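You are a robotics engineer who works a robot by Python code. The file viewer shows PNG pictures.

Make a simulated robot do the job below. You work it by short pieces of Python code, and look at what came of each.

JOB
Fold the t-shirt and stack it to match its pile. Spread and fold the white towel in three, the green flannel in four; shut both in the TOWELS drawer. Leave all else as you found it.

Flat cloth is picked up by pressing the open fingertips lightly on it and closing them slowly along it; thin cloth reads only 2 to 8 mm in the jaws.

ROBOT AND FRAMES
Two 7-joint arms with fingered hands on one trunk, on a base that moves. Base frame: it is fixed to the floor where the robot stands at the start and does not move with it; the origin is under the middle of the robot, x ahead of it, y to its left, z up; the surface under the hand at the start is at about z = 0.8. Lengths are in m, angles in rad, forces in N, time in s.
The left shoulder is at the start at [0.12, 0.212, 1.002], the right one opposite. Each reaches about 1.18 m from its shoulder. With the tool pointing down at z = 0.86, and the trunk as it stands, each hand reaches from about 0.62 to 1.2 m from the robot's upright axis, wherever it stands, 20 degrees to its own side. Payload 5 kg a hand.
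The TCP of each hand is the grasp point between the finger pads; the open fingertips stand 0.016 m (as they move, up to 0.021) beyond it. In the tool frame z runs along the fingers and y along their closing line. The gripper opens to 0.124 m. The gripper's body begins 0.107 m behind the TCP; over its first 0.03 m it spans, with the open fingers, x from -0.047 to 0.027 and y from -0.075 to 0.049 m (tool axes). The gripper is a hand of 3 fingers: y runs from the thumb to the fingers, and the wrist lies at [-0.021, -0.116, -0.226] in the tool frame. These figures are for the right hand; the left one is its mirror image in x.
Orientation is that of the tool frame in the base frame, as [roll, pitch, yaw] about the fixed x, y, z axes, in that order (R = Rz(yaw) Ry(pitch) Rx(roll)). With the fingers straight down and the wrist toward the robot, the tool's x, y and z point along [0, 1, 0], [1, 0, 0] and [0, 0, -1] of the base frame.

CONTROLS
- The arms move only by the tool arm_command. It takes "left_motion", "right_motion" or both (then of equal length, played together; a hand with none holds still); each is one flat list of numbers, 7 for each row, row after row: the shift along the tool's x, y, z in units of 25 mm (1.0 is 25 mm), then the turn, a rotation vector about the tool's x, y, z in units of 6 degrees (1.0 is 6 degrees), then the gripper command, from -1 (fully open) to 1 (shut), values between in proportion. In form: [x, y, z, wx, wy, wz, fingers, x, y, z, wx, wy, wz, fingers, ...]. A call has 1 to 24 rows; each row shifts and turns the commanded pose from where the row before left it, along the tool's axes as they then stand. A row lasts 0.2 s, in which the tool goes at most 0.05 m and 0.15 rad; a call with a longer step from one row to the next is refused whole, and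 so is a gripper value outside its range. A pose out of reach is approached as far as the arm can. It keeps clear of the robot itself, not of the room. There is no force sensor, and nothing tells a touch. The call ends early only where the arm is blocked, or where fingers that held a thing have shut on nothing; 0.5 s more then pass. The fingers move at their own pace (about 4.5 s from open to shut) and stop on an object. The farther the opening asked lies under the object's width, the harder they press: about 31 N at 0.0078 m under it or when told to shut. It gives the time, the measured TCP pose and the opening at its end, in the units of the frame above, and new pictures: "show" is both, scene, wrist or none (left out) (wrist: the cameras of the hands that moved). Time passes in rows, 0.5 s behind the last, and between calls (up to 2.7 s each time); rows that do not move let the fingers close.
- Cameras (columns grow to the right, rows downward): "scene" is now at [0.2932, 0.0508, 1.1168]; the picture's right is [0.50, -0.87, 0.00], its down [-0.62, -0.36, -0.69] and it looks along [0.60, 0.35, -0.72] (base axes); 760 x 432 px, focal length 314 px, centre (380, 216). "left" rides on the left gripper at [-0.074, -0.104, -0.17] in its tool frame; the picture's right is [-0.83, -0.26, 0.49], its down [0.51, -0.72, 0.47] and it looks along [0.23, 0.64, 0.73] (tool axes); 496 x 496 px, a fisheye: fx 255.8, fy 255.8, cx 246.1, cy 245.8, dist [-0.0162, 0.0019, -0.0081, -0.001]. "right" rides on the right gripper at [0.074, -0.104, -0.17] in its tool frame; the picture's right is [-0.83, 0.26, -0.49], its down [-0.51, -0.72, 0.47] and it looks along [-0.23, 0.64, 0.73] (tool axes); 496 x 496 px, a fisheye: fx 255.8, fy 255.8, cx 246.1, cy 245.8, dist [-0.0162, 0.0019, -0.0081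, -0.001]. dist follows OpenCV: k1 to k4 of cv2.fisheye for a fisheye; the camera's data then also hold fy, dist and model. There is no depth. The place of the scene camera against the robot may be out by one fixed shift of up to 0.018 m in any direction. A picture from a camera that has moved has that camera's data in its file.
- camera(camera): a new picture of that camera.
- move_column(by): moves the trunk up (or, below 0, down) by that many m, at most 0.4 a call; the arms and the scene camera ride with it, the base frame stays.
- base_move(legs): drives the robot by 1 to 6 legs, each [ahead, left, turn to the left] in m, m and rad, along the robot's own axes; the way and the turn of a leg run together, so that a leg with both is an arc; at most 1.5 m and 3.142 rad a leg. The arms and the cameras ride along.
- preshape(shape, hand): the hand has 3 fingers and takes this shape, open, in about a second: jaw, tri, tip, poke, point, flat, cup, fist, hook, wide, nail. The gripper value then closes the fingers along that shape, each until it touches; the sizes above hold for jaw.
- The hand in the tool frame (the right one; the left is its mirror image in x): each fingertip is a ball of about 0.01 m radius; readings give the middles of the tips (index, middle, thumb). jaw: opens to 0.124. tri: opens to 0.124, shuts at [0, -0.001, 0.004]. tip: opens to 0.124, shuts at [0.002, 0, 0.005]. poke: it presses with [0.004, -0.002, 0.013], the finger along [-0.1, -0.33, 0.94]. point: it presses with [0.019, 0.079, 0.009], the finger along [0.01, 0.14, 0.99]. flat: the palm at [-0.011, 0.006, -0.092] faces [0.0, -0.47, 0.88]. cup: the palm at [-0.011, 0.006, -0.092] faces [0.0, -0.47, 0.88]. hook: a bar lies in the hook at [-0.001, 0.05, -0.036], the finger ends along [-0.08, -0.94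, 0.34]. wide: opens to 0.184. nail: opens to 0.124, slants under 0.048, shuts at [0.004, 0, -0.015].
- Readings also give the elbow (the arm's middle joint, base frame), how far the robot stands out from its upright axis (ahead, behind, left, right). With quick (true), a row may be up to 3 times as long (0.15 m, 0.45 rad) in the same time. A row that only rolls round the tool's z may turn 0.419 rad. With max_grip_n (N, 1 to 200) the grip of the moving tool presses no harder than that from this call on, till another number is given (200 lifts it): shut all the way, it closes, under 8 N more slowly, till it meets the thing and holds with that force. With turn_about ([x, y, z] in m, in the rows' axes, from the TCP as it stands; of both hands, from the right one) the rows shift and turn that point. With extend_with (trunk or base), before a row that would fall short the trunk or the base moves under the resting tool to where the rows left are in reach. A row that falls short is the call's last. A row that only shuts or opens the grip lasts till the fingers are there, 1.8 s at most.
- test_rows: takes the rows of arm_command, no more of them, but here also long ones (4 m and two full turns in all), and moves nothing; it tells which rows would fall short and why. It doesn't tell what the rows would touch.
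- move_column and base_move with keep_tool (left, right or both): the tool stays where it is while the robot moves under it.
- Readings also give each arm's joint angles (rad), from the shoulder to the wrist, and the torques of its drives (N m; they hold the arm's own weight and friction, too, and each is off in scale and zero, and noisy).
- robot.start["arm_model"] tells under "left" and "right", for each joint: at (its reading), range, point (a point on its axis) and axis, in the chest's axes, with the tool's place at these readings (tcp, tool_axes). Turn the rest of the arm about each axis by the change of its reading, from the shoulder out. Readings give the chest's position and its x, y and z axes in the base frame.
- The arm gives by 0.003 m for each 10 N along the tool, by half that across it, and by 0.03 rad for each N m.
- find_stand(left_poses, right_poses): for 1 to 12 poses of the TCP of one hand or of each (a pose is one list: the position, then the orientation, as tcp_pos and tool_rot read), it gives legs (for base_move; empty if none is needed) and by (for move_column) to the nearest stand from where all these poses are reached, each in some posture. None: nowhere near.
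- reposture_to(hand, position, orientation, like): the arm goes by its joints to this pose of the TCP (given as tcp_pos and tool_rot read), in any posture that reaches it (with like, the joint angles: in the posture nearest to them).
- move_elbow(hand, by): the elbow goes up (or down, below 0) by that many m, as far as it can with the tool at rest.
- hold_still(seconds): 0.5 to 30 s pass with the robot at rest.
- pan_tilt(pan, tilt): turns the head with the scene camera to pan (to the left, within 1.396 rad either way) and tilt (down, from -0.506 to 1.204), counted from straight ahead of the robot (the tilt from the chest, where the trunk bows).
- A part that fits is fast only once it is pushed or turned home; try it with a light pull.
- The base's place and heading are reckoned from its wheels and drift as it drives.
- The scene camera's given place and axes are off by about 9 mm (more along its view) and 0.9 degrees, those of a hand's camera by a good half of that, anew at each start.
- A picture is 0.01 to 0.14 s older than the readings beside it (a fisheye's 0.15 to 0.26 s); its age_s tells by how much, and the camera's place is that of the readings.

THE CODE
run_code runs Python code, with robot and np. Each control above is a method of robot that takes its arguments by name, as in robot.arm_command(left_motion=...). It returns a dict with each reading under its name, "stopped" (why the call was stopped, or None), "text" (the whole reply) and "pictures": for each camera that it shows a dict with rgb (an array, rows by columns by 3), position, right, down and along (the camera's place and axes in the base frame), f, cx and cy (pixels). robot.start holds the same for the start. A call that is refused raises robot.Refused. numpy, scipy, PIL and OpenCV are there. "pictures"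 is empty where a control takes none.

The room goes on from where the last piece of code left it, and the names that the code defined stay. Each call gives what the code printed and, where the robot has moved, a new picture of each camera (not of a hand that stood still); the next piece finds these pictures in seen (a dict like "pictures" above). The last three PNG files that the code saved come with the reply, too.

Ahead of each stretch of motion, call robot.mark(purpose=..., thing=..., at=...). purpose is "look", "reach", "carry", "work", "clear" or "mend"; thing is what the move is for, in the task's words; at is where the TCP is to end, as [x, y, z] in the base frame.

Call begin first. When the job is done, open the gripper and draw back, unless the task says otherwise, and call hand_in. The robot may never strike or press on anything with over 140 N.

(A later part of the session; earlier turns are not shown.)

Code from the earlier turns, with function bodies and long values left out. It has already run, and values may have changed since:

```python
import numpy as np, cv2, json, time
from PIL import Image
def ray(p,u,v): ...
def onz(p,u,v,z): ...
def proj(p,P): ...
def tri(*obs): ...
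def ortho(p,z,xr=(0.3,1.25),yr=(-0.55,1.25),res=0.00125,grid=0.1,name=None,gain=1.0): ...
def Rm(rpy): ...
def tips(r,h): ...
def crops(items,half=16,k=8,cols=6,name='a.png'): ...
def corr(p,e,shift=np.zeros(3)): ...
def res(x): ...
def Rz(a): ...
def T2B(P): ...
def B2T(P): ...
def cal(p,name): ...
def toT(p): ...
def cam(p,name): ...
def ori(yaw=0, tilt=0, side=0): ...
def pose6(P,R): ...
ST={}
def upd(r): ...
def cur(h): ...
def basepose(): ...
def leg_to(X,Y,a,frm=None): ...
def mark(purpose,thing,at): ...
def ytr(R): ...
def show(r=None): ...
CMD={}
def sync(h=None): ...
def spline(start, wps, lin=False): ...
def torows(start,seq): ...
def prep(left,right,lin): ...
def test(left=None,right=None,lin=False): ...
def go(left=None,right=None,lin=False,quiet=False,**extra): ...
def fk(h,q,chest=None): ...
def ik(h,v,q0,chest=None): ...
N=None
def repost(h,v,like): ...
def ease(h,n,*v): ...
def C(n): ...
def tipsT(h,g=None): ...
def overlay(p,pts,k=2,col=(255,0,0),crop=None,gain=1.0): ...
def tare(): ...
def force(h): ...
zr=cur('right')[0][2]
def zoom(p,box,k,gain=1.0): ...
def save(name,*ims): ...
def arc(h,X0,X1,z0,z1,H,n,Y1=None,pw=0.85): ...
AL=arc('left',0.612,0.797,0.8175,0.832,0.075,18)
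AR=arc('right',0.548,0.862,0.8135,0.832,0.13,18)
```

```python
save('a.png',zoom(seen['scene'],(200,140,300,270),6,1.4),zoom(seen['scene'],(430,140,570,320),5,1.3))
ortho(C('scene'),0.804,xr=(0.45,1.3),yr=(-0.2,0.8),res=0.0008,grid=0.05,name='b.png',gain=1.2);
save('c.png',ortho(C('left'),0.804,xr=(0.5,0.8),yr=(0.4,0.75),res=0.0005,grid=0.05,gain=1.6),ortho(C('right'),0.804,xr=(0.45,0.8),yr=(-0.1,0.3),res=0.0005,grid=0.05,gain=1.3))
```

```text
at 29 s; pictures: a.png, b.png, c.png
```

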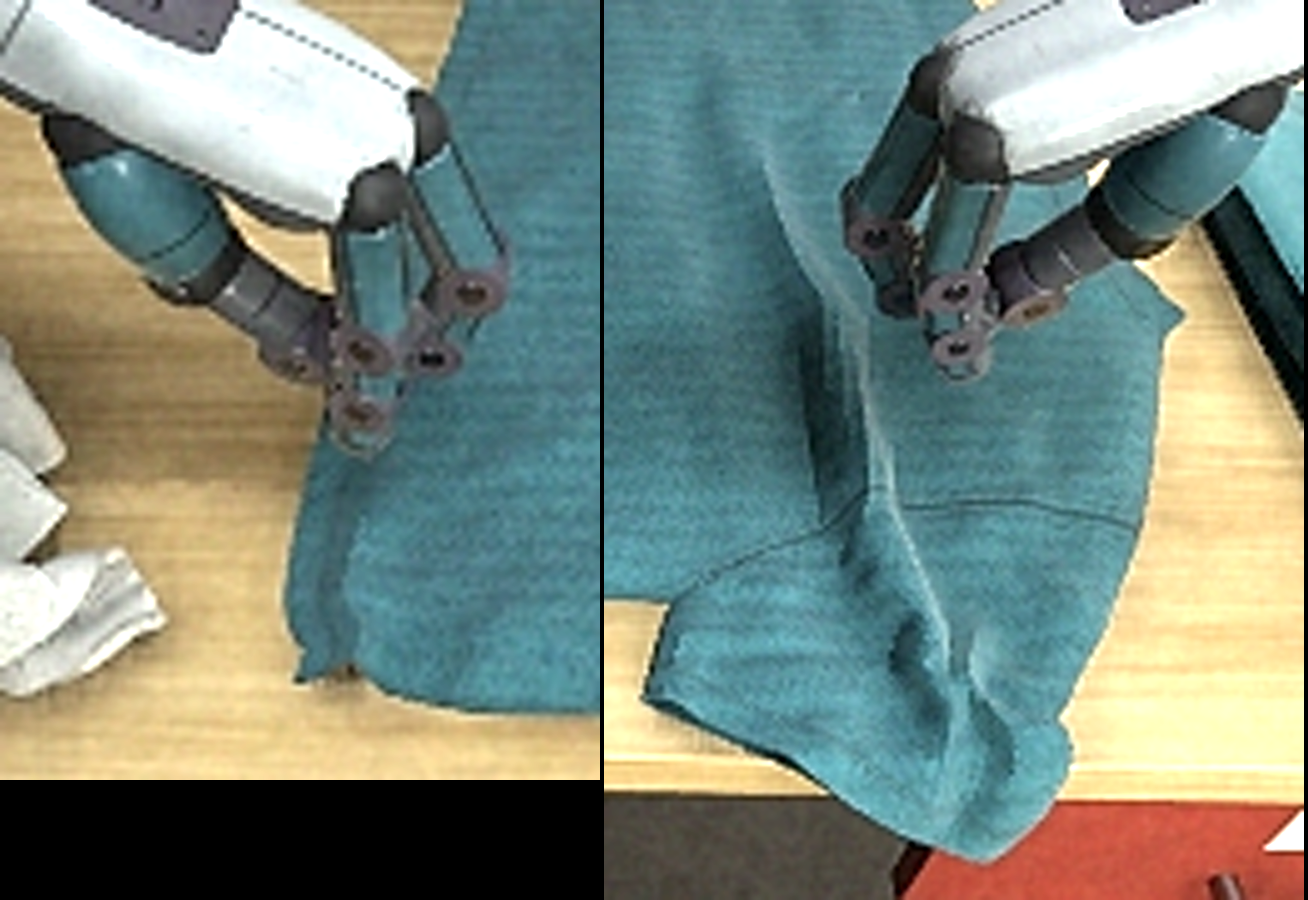

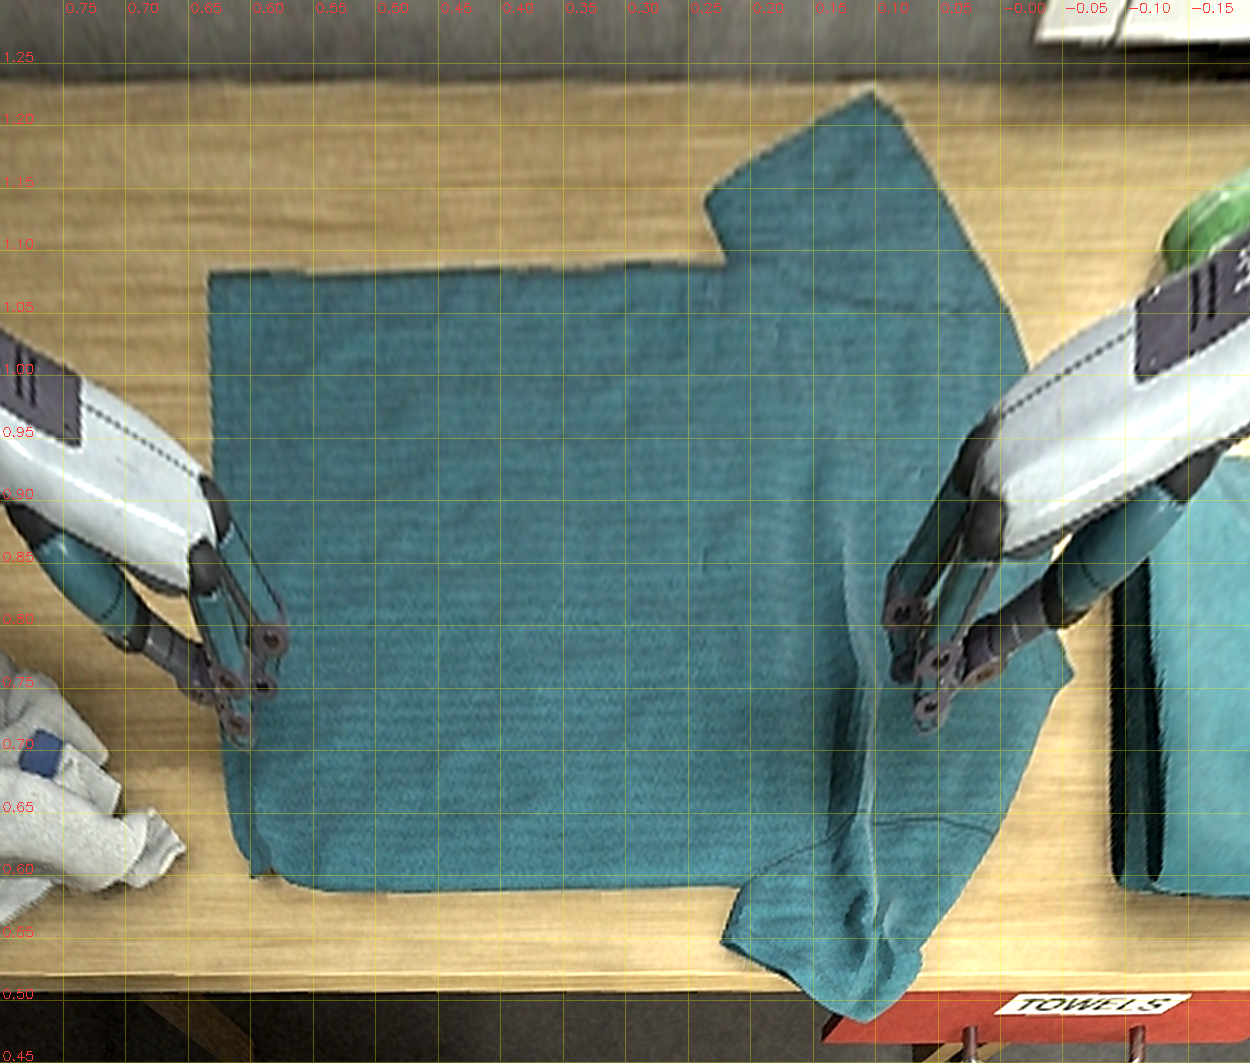

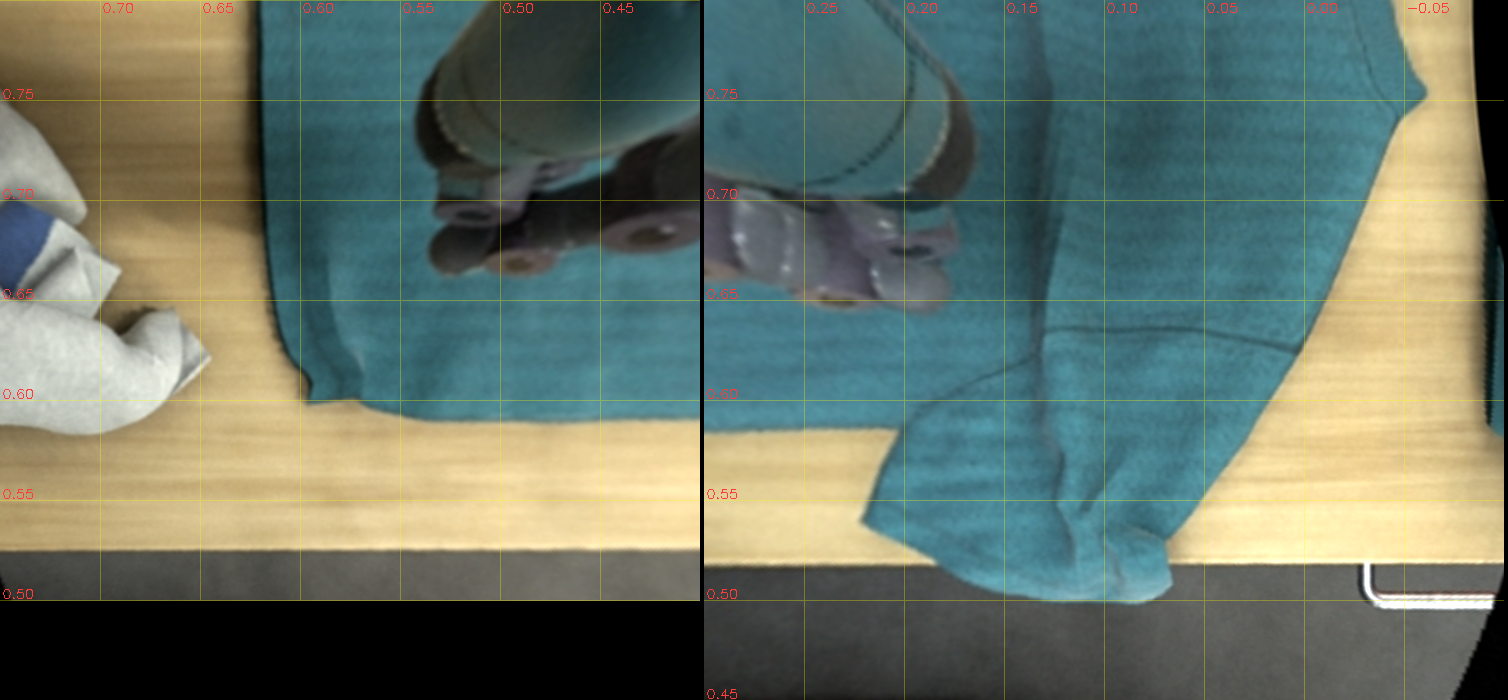

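```python
ZL,ZR=0.8206,0.8163
t0=time.time()
mark('mend',"the t-shirt's near hem corner and sleeve",[0.618,0.569,0.818])
go([(4,0.63,0.569,0.875,-90,2,0,0.048),(6,0.618,N,0.835),(3,N,N,ZL-0.0025)],[(4,0.61,0.115,0.90,90,2,0,0.052),(6,0.553,N,0.835),(3,N,N,ZR-0.0025)])
print(time.time()-t0)
go([(10,N,0.549,ZL-0.0055,N,N,N,0.0),(3,)],[(10,N,N,ZR-0.0055,N,N,N,0.0),(3,)],lin=True,max_grip_n=8)
print(force('left').round(1),force('right').round(1)); print(ST['left_fingertips'],ST['right_fingertips']); print(time.time()-t0)
for n in('left','right','scene'): seen[n]=robot.camera(camera=n)['pictures'][n]
save('a.png',zoom(seen['left'],(150,220,330,400),4,1.8),zoom(seen['right'],(150,200,330,380),4,1.3))
save('b.png',zoom(seen['scene'],(210,180,320,280),6,1.4),zoom(seen['scene'],(430,200,570,320),5,1.3))
```

```text
left [0.6178 0.5693 0.8209] err [-0.2  0.3  2.8] [-90.2   1.8   0.1] gap 0.0471 q [1.129, 0.953, -0.712, 1.857, 1.651, -1.312, -0.97] tq [27.05, 16.94, 11.94, 5.93, 0.43, 0.46, 0.19]
right [0.5516 0.1149 0.8161] err [-1.4 -0.1  2.3] [90.2  1.8  0. ] gap 0.0517 q [1.157, 1.129, -0.881, 2.032, 1.705, -1.121, -0.92] tq [22.23, 20.19, 15.38, 5.03, 0.83, 0.55, 0.19]
18.42631721496582
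left [0.617  0.5486 0.8184] err [-1.  -0.4  3.3] [-90.2   1.9   0.2] gap 0.0155 q [1.136, 0.925, -0.726, 1.869, 1.623, -1.307, -0.935] tq [25.92, 15.77, 11.58, 5.79, 0.53, 0.56, 0.15]
right [0.5518 0.1155 0.8139] err [-1.2  0.5  3.1] [90.2  2.   0. ] gap 0.0185 q [1.154, 1.127, -0.881, 2.028, 1.707, -1.117, -0.923] tq [21.1, 21.4, 14.48, 4.87, 0.63, 0.14, 0.16]
[-0.1  2.3  6.3] [1.5 0.6 4.9]
[[-0.0089, 0.0129, 0.0033], [0.0155, 0.0171, 0.004], [0.0001, -0.0113, 0.002]] [[0.0085, 0.0133, 0.0031], [-0.0148, 0.0172, 0.0045], [-0.0006, -0.013, 0.0013]]
64.97047257423401
at 35 s; pictures: scene, right, left, a.png, b.png
```

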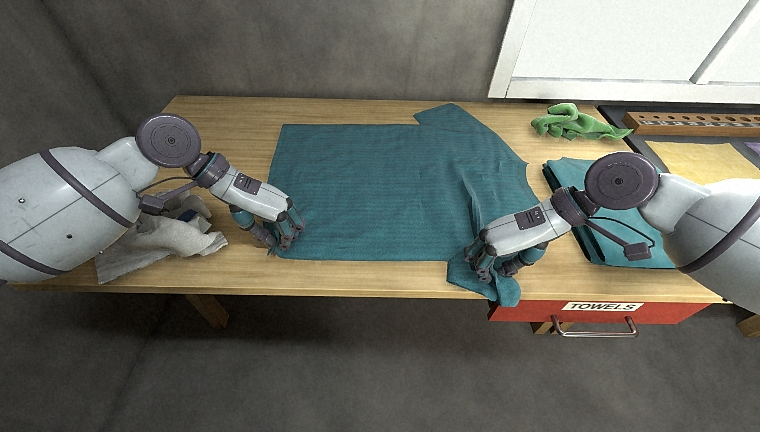

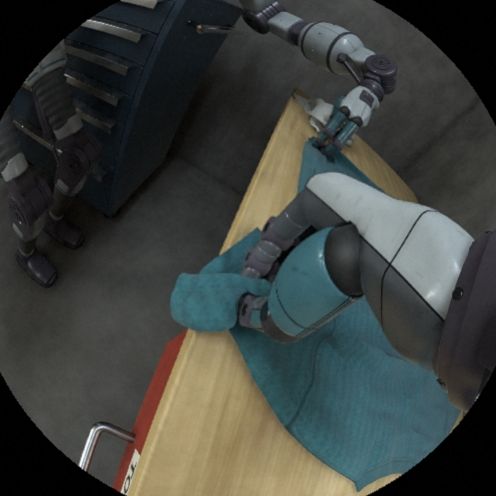

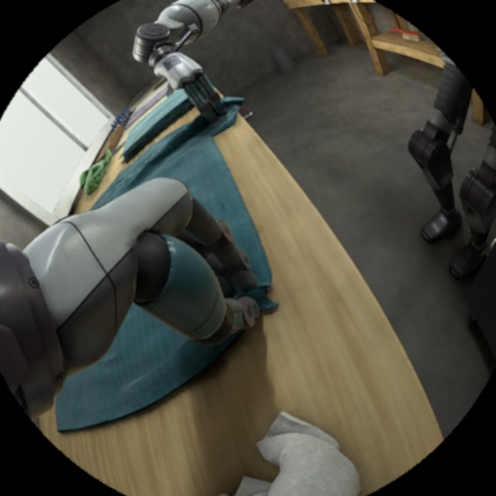

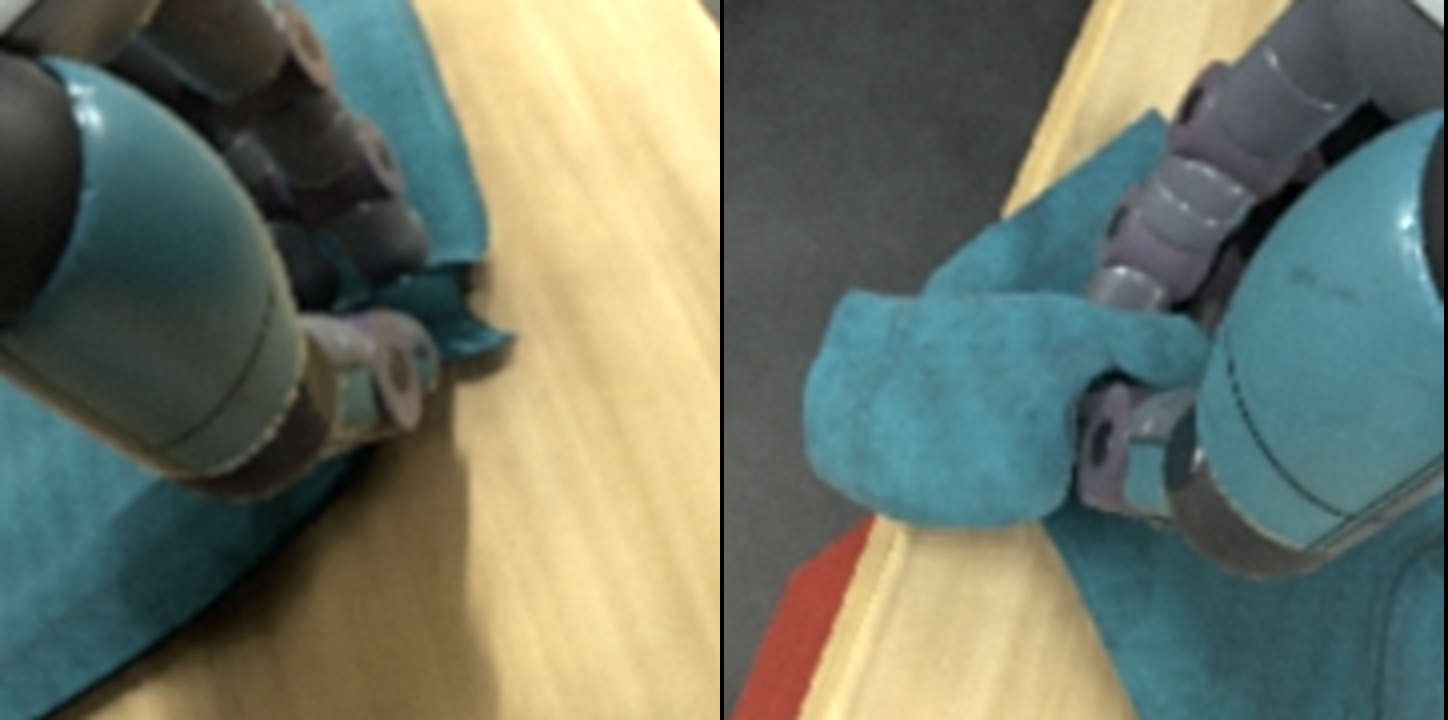

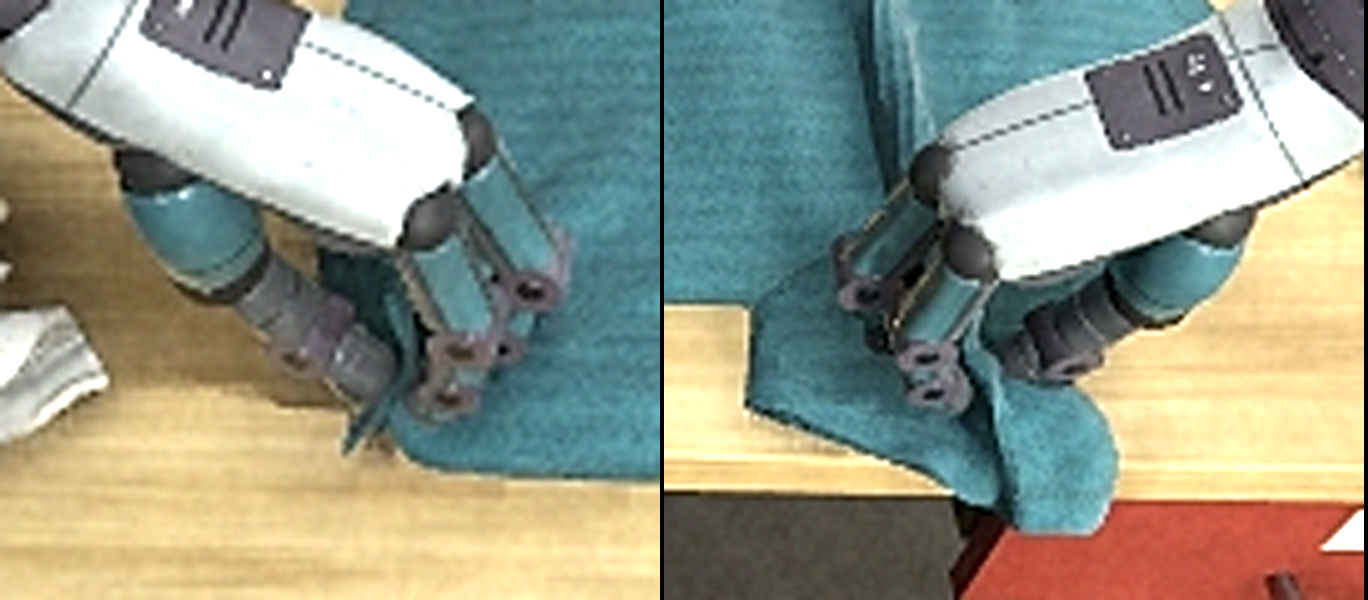

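```python
def snap(names=('left','right','scene')):
    for n in names: seen[n]=robot.camera(camera=n)['pictures'][n]
mark('work','fold the t-shirt, near side',[0.79,0.56,0.83])
go([(2,N,N,0.824),(4,0.630,0.552,0.855)],[(2,N,N,0.82),(4,0.568,N,0.865)])
print(ST['left_fingertips'],ST['right_fingertips']); snap()
save('a.png',zoom(seen['left'],(150,220,330,400),4,1.8),zoom(seen['right'],(150,200,330,380),4,1.3))
save('b.png',zoom(seen['scene'],(200,130,600,330),4,1.3))
```

```text
left [0.6292 0.5514 0.8548] err [-0.8 -0.6 -0.2] [-90.2   2.    0. ] gap 0.0078 q [1.189, 0.92, -0.705, 1.862, 1.655, -1.36, -0.909] tq [31.68, 15.82, 15.08, 6.55, 0.9, 0.65, 0.18]
right [0.567  0.1151 0.8656] err [-1.   0.1  0.6] [90.2  1.9  0.2] gap 0.0109 q [1.223, 1.119, -0.84, 2.032, 1.751, -1.201, -0.876] tq [25.06, 19.46, 17.76, 4.64, 1.21, 0.82, 0.28]
[[-0.0096, 0.0107, 0.0045], [0.0147, 0.0118, 0.004], [-0.0002, -0.0091, 0.0022]] [[0.0086, 0.0111, 0.0042], [-0.0157, 0.0133, 0.0038], [0.0015, -0.0115, 0.0016]]
at 38 s; pictures: scene, right, left, a.png, b.png
```

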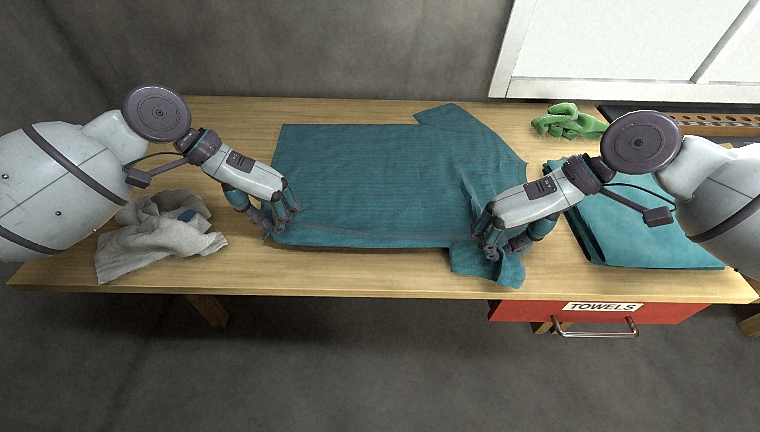

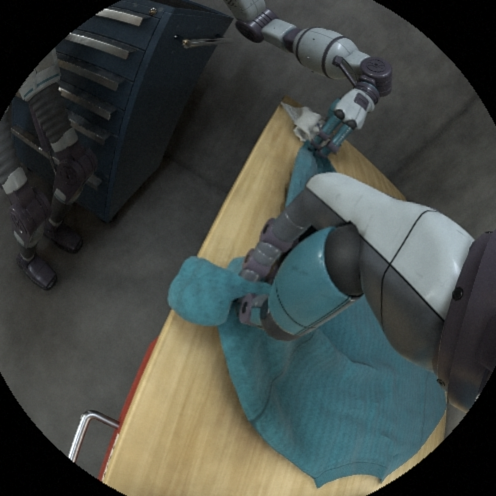

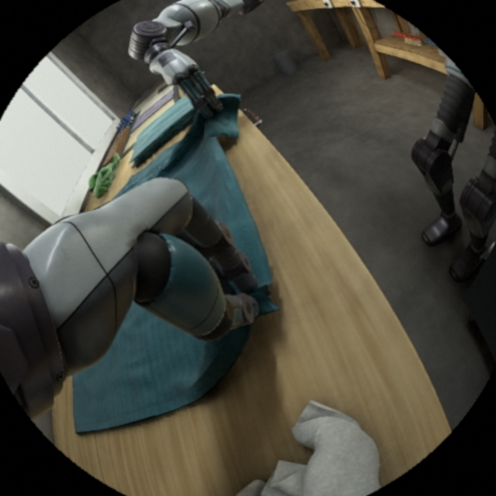

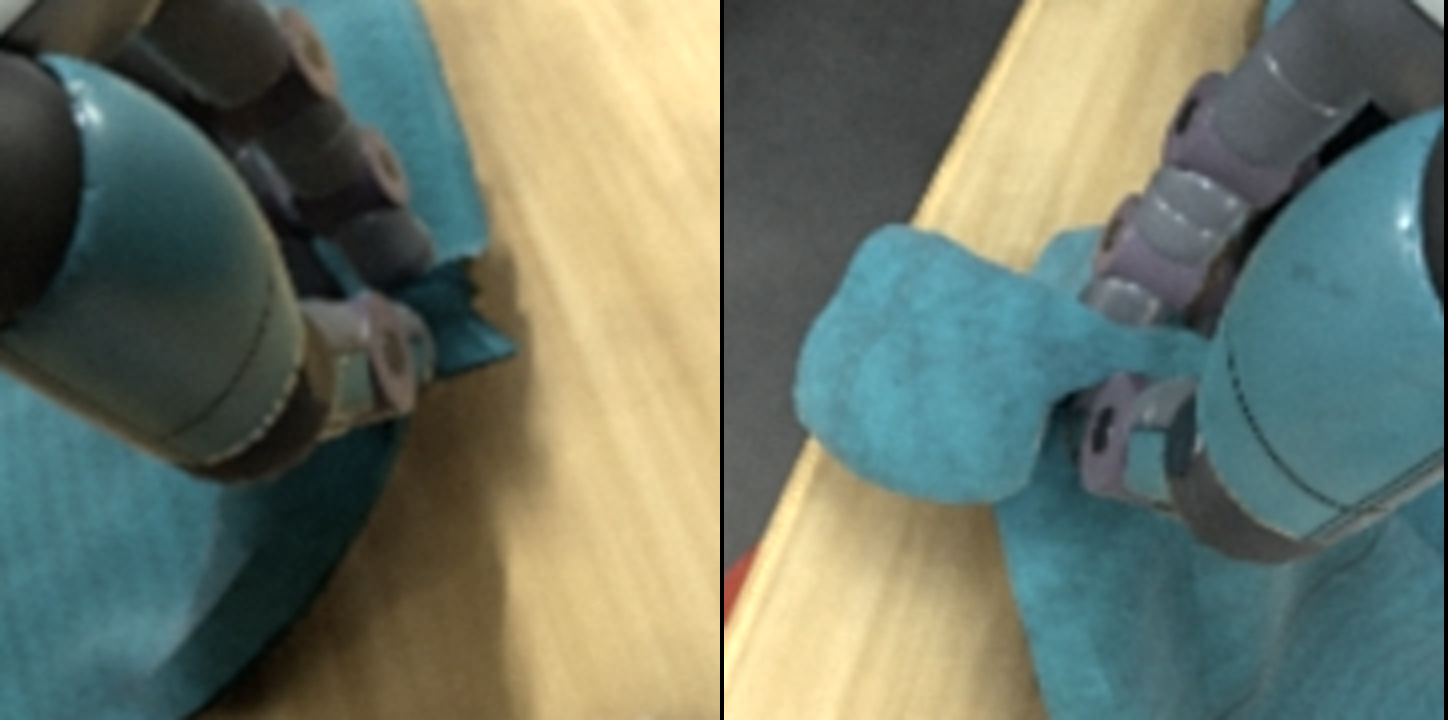

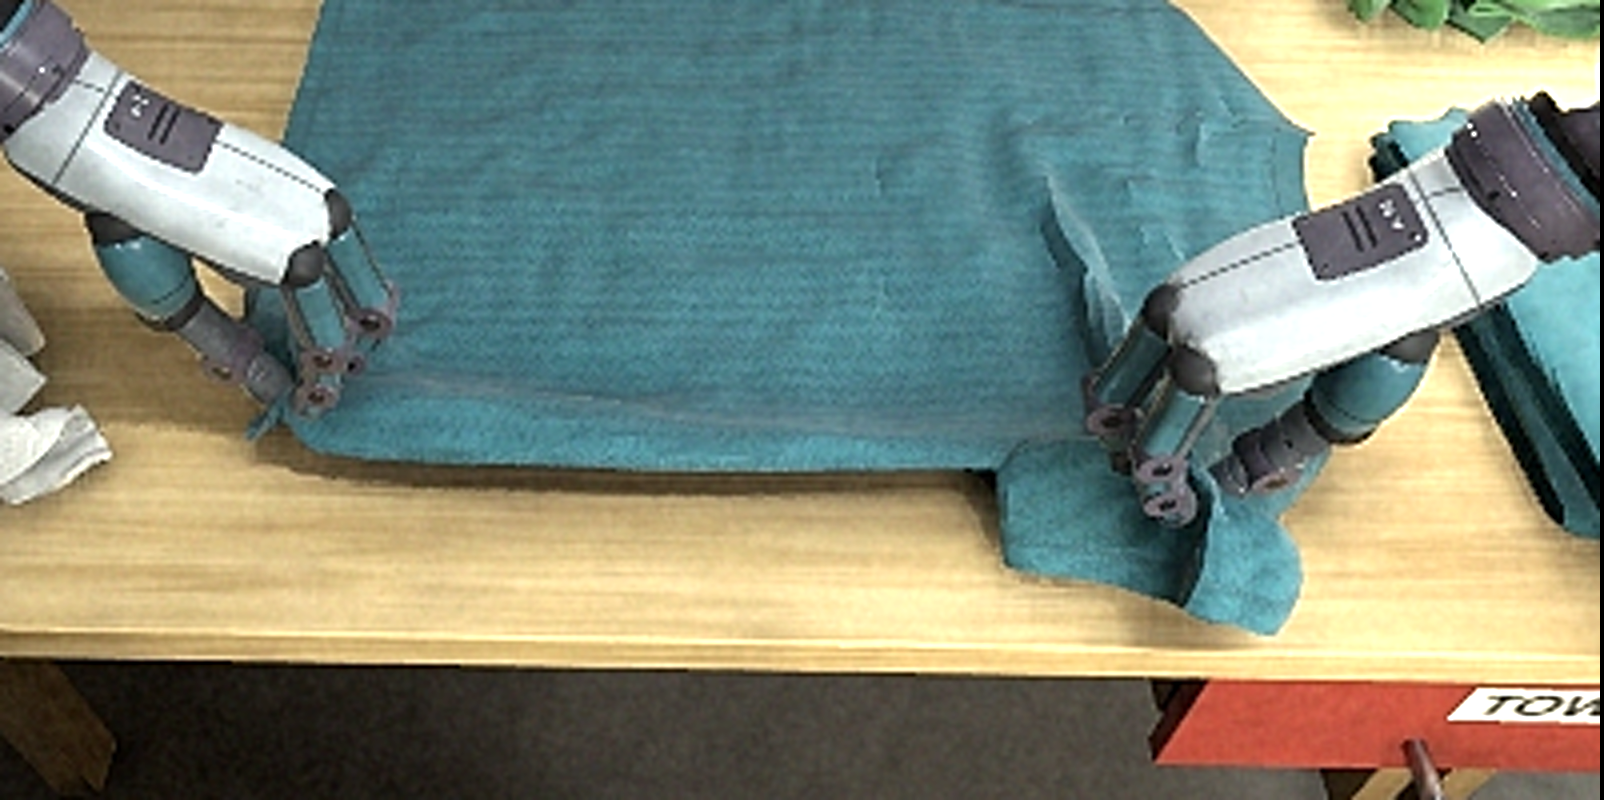

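```python
go([(4,0.675,0.553,0.895,N,N,-8),(4,0.735,N,0.895,N,N,-18),(5,0.785,N,0.85,N,N,-25)],
   [(4,0.635,0.115,0.94,N,N,8),(4,0.745,N,0.95,N,N,18),(5,0.84,N,0.865,N,N,25)])
snap()
def top(name='a.png',z=0.806,xr=(0.45,1.3),yr=(-0.2,0.8),res=0.0008,src='scene',gain=1.2): return ortho(C(src),z,xr=xr,yr=yr,res=res,grid=0.05,name=name,gain=gain)
top();
save('b.png',zoom(seen['scene'],(200,90,600,290),4,1.3))
```

```text
left [0.7854 0.5529 0.85  ] err [ 0.4 -0.1  0. ] [-89.7   2.  -24.9] gap 0.0051 q [1.571, 0.496, -0.848, 0.937, 1.735, -1.794, -1.054] tq [48.68, 6.14, 10.22, 8.48, 1.1, -0.27, 0.21]
right [0.8403 0.1153 0.8647] err [ 0.3  0.3 -0.3] [89.9  2.  24.6] gap 0.0109 q [1.738, 0.389, -0.983, 0.579, 1.773, -1.817, -1.234] tq [50.4, 5.37, 10.81, 7.0, 1.36, -0.37, 0.22]
at 42 s; pictures: scene, right, left, a.png, b.png
```

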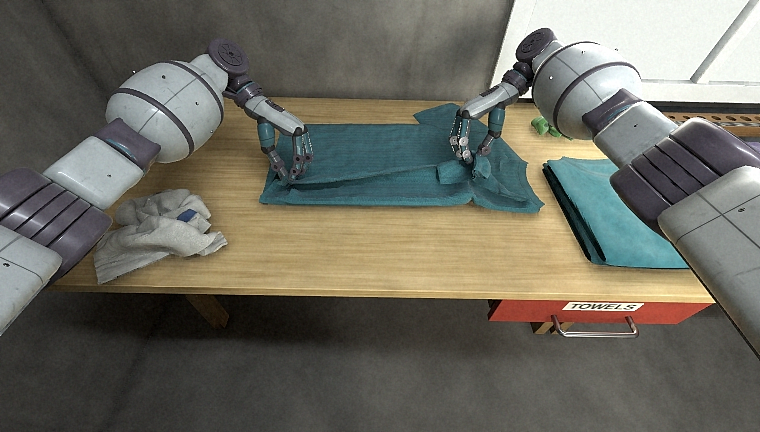

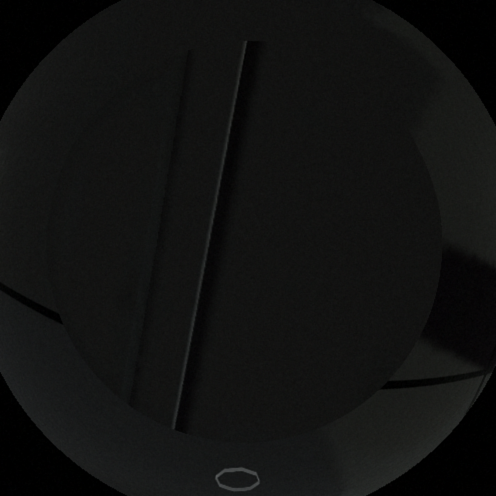

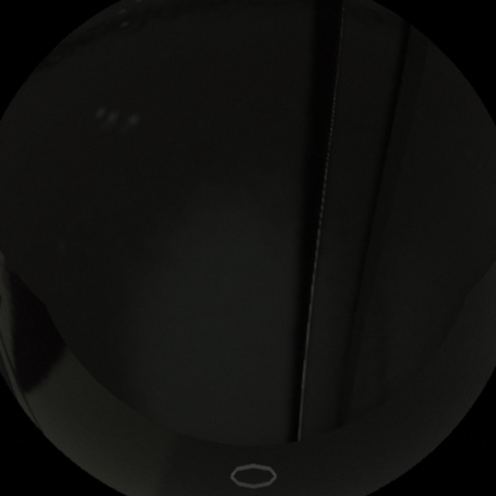

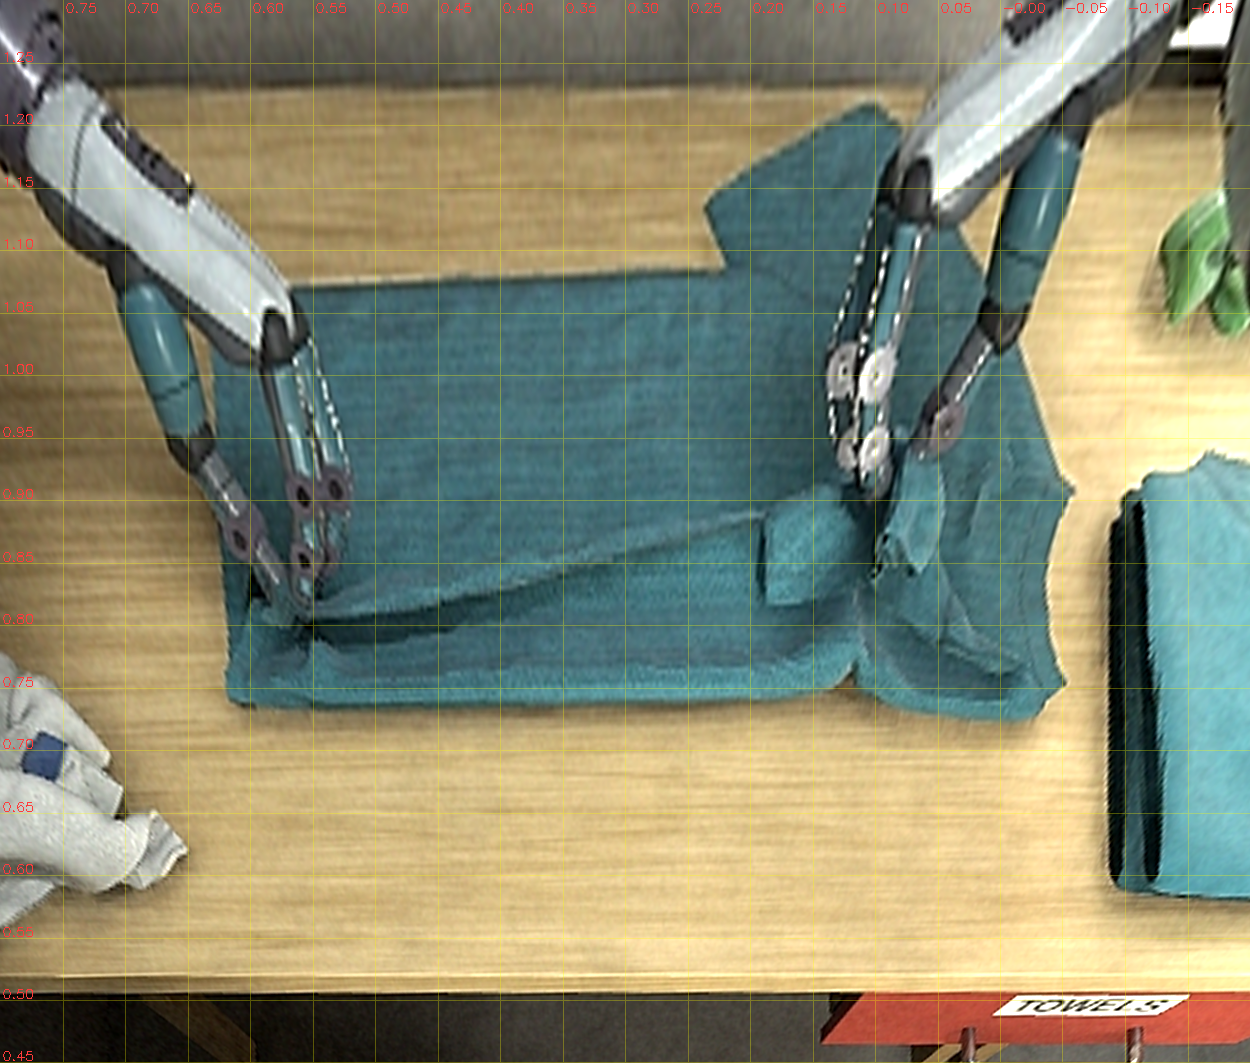

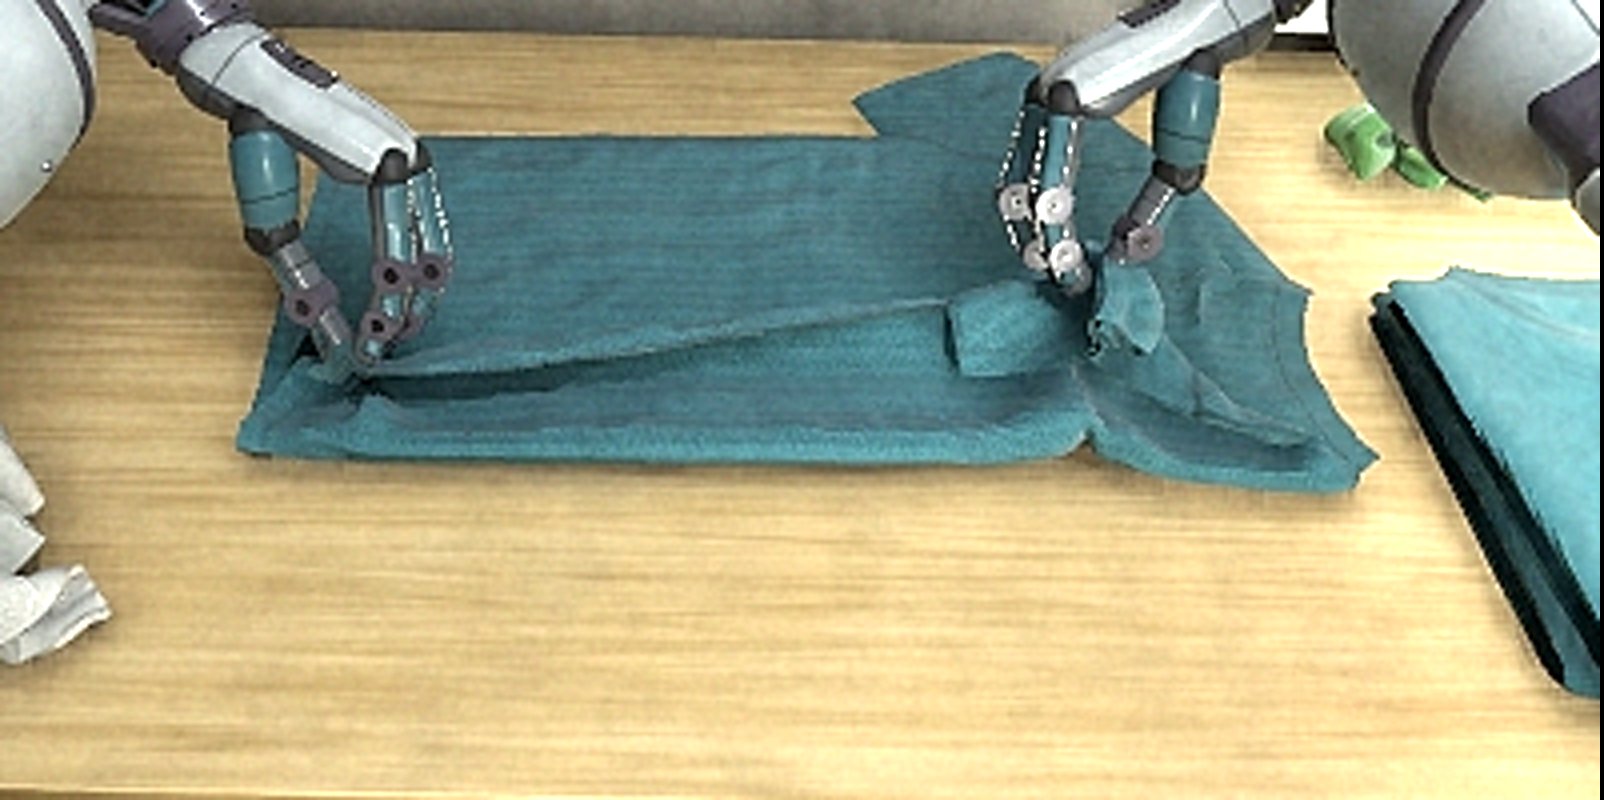

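```python
mark('work','fold the t-shirt, near side',[0.745,0.556,0.835])
go([(4,0.735,0.553,0.885,N,N,-25),(4,0.672,N,0.885,N,N,-25),(5,0.725,0.556,0.85,N,N,-30)],
   [(4,0.765,0.113,0.93,N,N,25),(4,0.675,N,0.94,N,N,25),(5,0.775,0.112,0.868,N,N,30)])
snap(['scene']); top();
save('b.png',zoom(seen['scene'],(200,90,600,290),4,1.3))
```

```text
left [0.7263 0.5558 0.8483] err [ 1.3 -0.2 -1.7] [-89.9   1.8 -30.1] gap 0.0051 q [1.491, 0.588, -0.855, 1.133, 1.82, -1.805, -0.918] tq [45.53, 8.57, 12.3, 7.21, 1.25, -0.35, 0.29]
right [0.776  0.1125 0.8668] err [ 1.   0.5 -1.2] [89.8  2.1 29.9] gap 0.0109 q [1.63, 0.541, -0.979, 0.915, 1.88, -1.815, -1.023] tq [47.56, 8.47, 14.2, 6.31, 1.54, -0.53, 0.16]
at 45 s; pictures: scene, right, left, a.png, b.png
```

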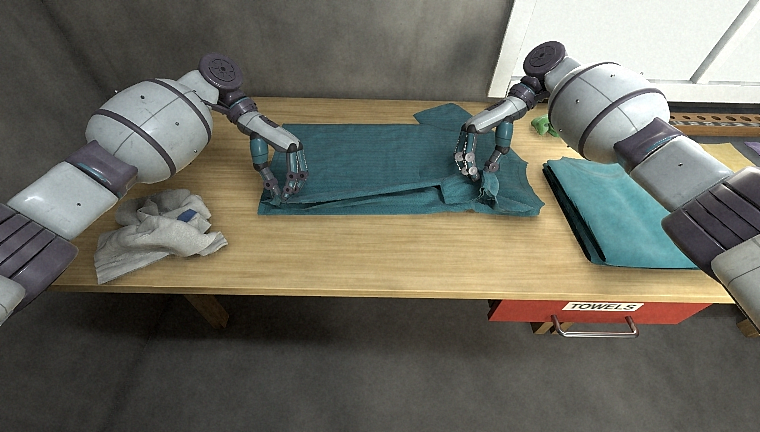

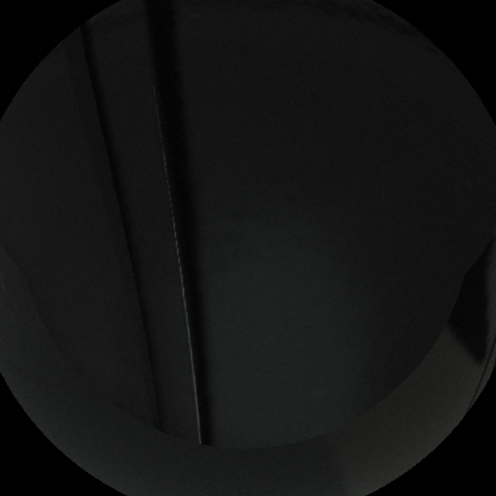

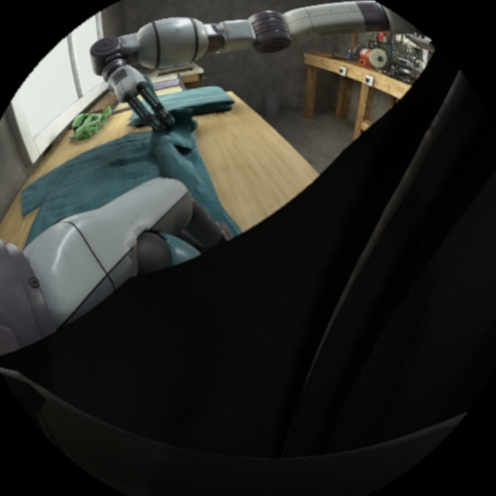

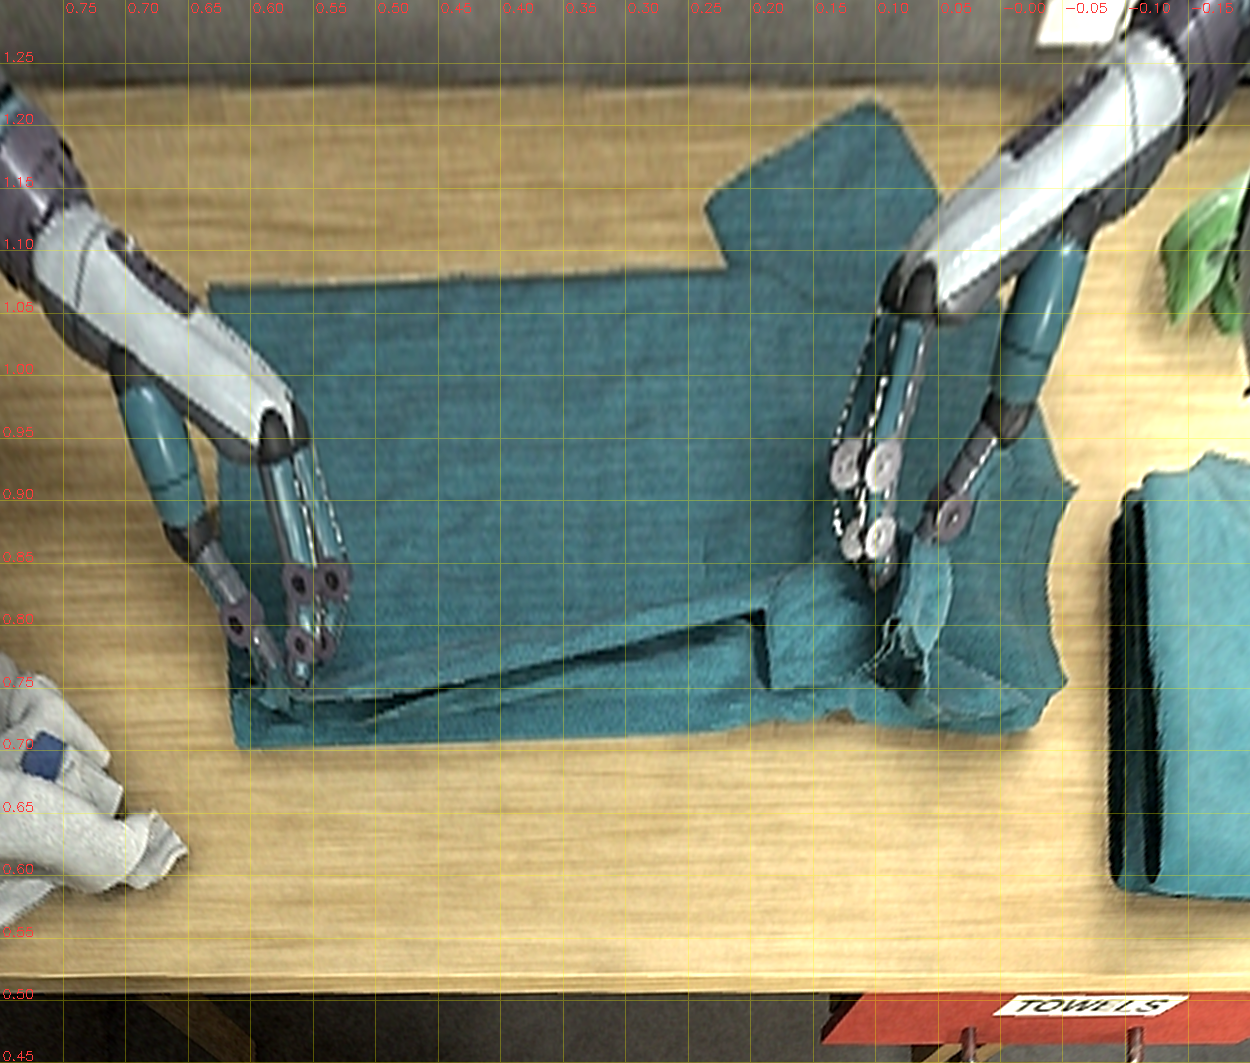

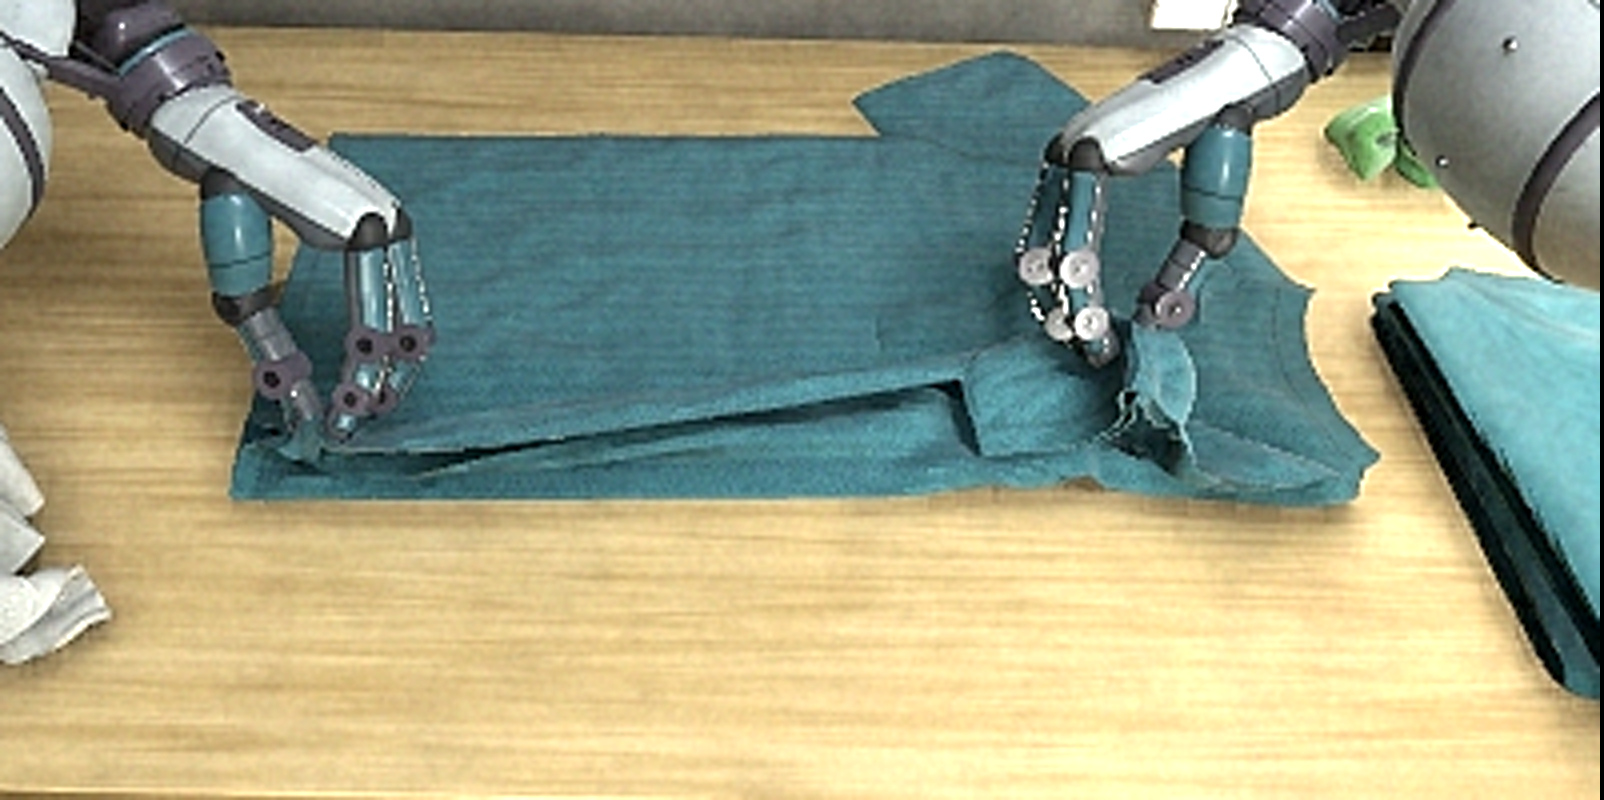

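```python
go([(4,0.748,0.558,0.838,N,N,-30),(6,N,0.565,N,N,N,N,0.045)],[(4,0.805,0.11,0.842,N,N,30),(6,N,0.10,N,N,N,N,0.05)],lin=True)
mark('clear','the t-shirt',[0.85,0.62,0.97])
go([(3,0.77,0.57,0.86,N,N,-20),(8,0.84,0.64,0.98,-45,0,0)],[(3,0.825,0.10,0.87,N,N,20),(8,0.86,0.03,1.0,45,0,0)])
snap(); top();
save('b.png',zoom(seen['scene'],(200,90,600,290),4,1.3))
```

```text
left [0.7477 0.5642 0.8381] err [-0.3 -0.8  0.1] [-89.9   1.8 -30.1] gap 0.0435 q [1.524, 0.545, -0.864, 1.007, 1.791, -1.827, -0.991] tq [45.49, 7.21, 11.49, 7.83, 1.36, -0.1, 0.31]
right [0.8043 0.0997 0.843 ] err [-0.7 -0.3  1. ] [89.8  2.1 29.8] gap 0.0483 q [1.677, 0.447, -0.993, 0.668, 1.824, -1.848, -1.169] tq [48.03, 5.81, 11.49, 6.42, 1.68, -0.48, 0.16]
Traceback (most recent call last):
  File "code21", line 4, in <module>
    go([(3,0.77,0.57,0.86,N,N,-20),(8,0.84,0.64,0.98,-45,0,0)],[(3,0.825,0.10,0.87,N,N,20),(8,0.86,0.03,1.0,45,0,0)])
    ~~^^^^^^^^^^^^^^^^^^^^^^^^^^^^^^^^^^^^^^^^^^^^^^^^^^^^^^^^^^^^^^^^^^^^^^^^^^^^^^^^^^^^^^^^^^^^^^^^^^^^^^^^^^^^^^^
  File "code8", line 48, in go
    assert mx[0]<=0.05*k and mx[1]<=0.15*k,(h,mx)
           ^^^^^^^^^^^^^^^^^^^^^^^^^^^^^^^
AssertionError: ('left', [np.float64(0.025828399915782695), np.float64(0.1674976922803228)])
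at 49 s; pictures: scene, right, left
```

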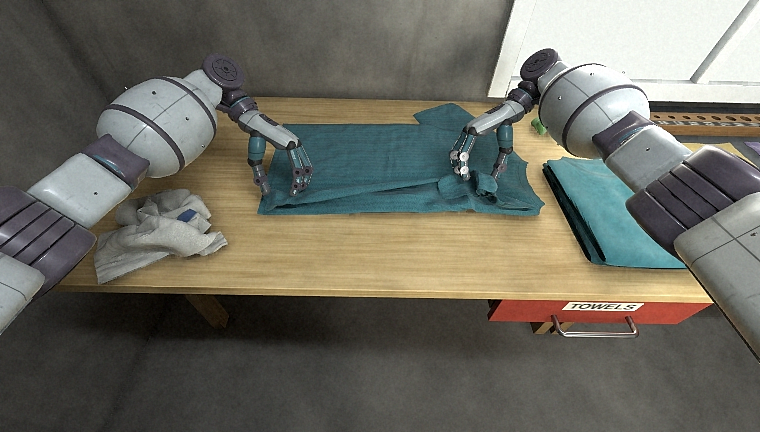

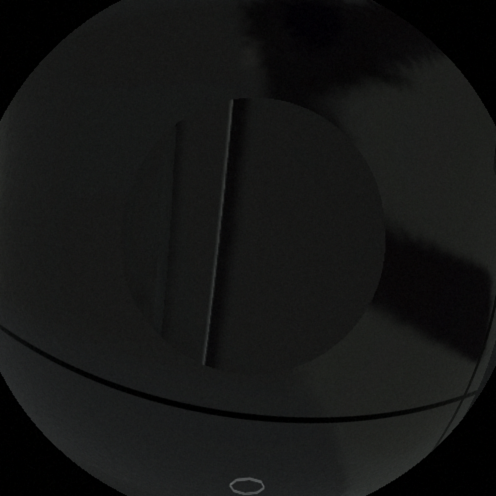

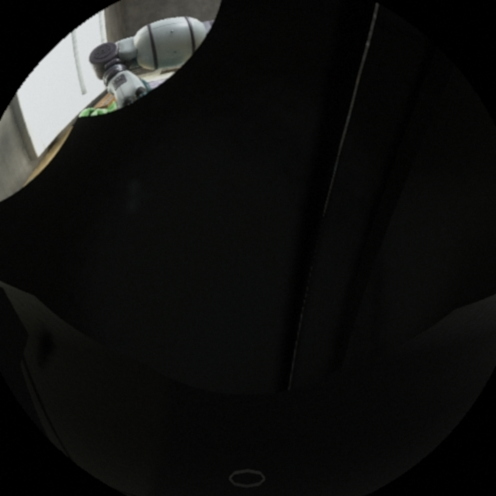

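```python
top(xr=(0.6,1.05),yr=(-0.15,0.7),res=0.0006);
save('b.png',zoom(seen['scene'],(240,130,560,240),5,1.4))
```

```text
at 49 s; pictures: a.png, b.png
```

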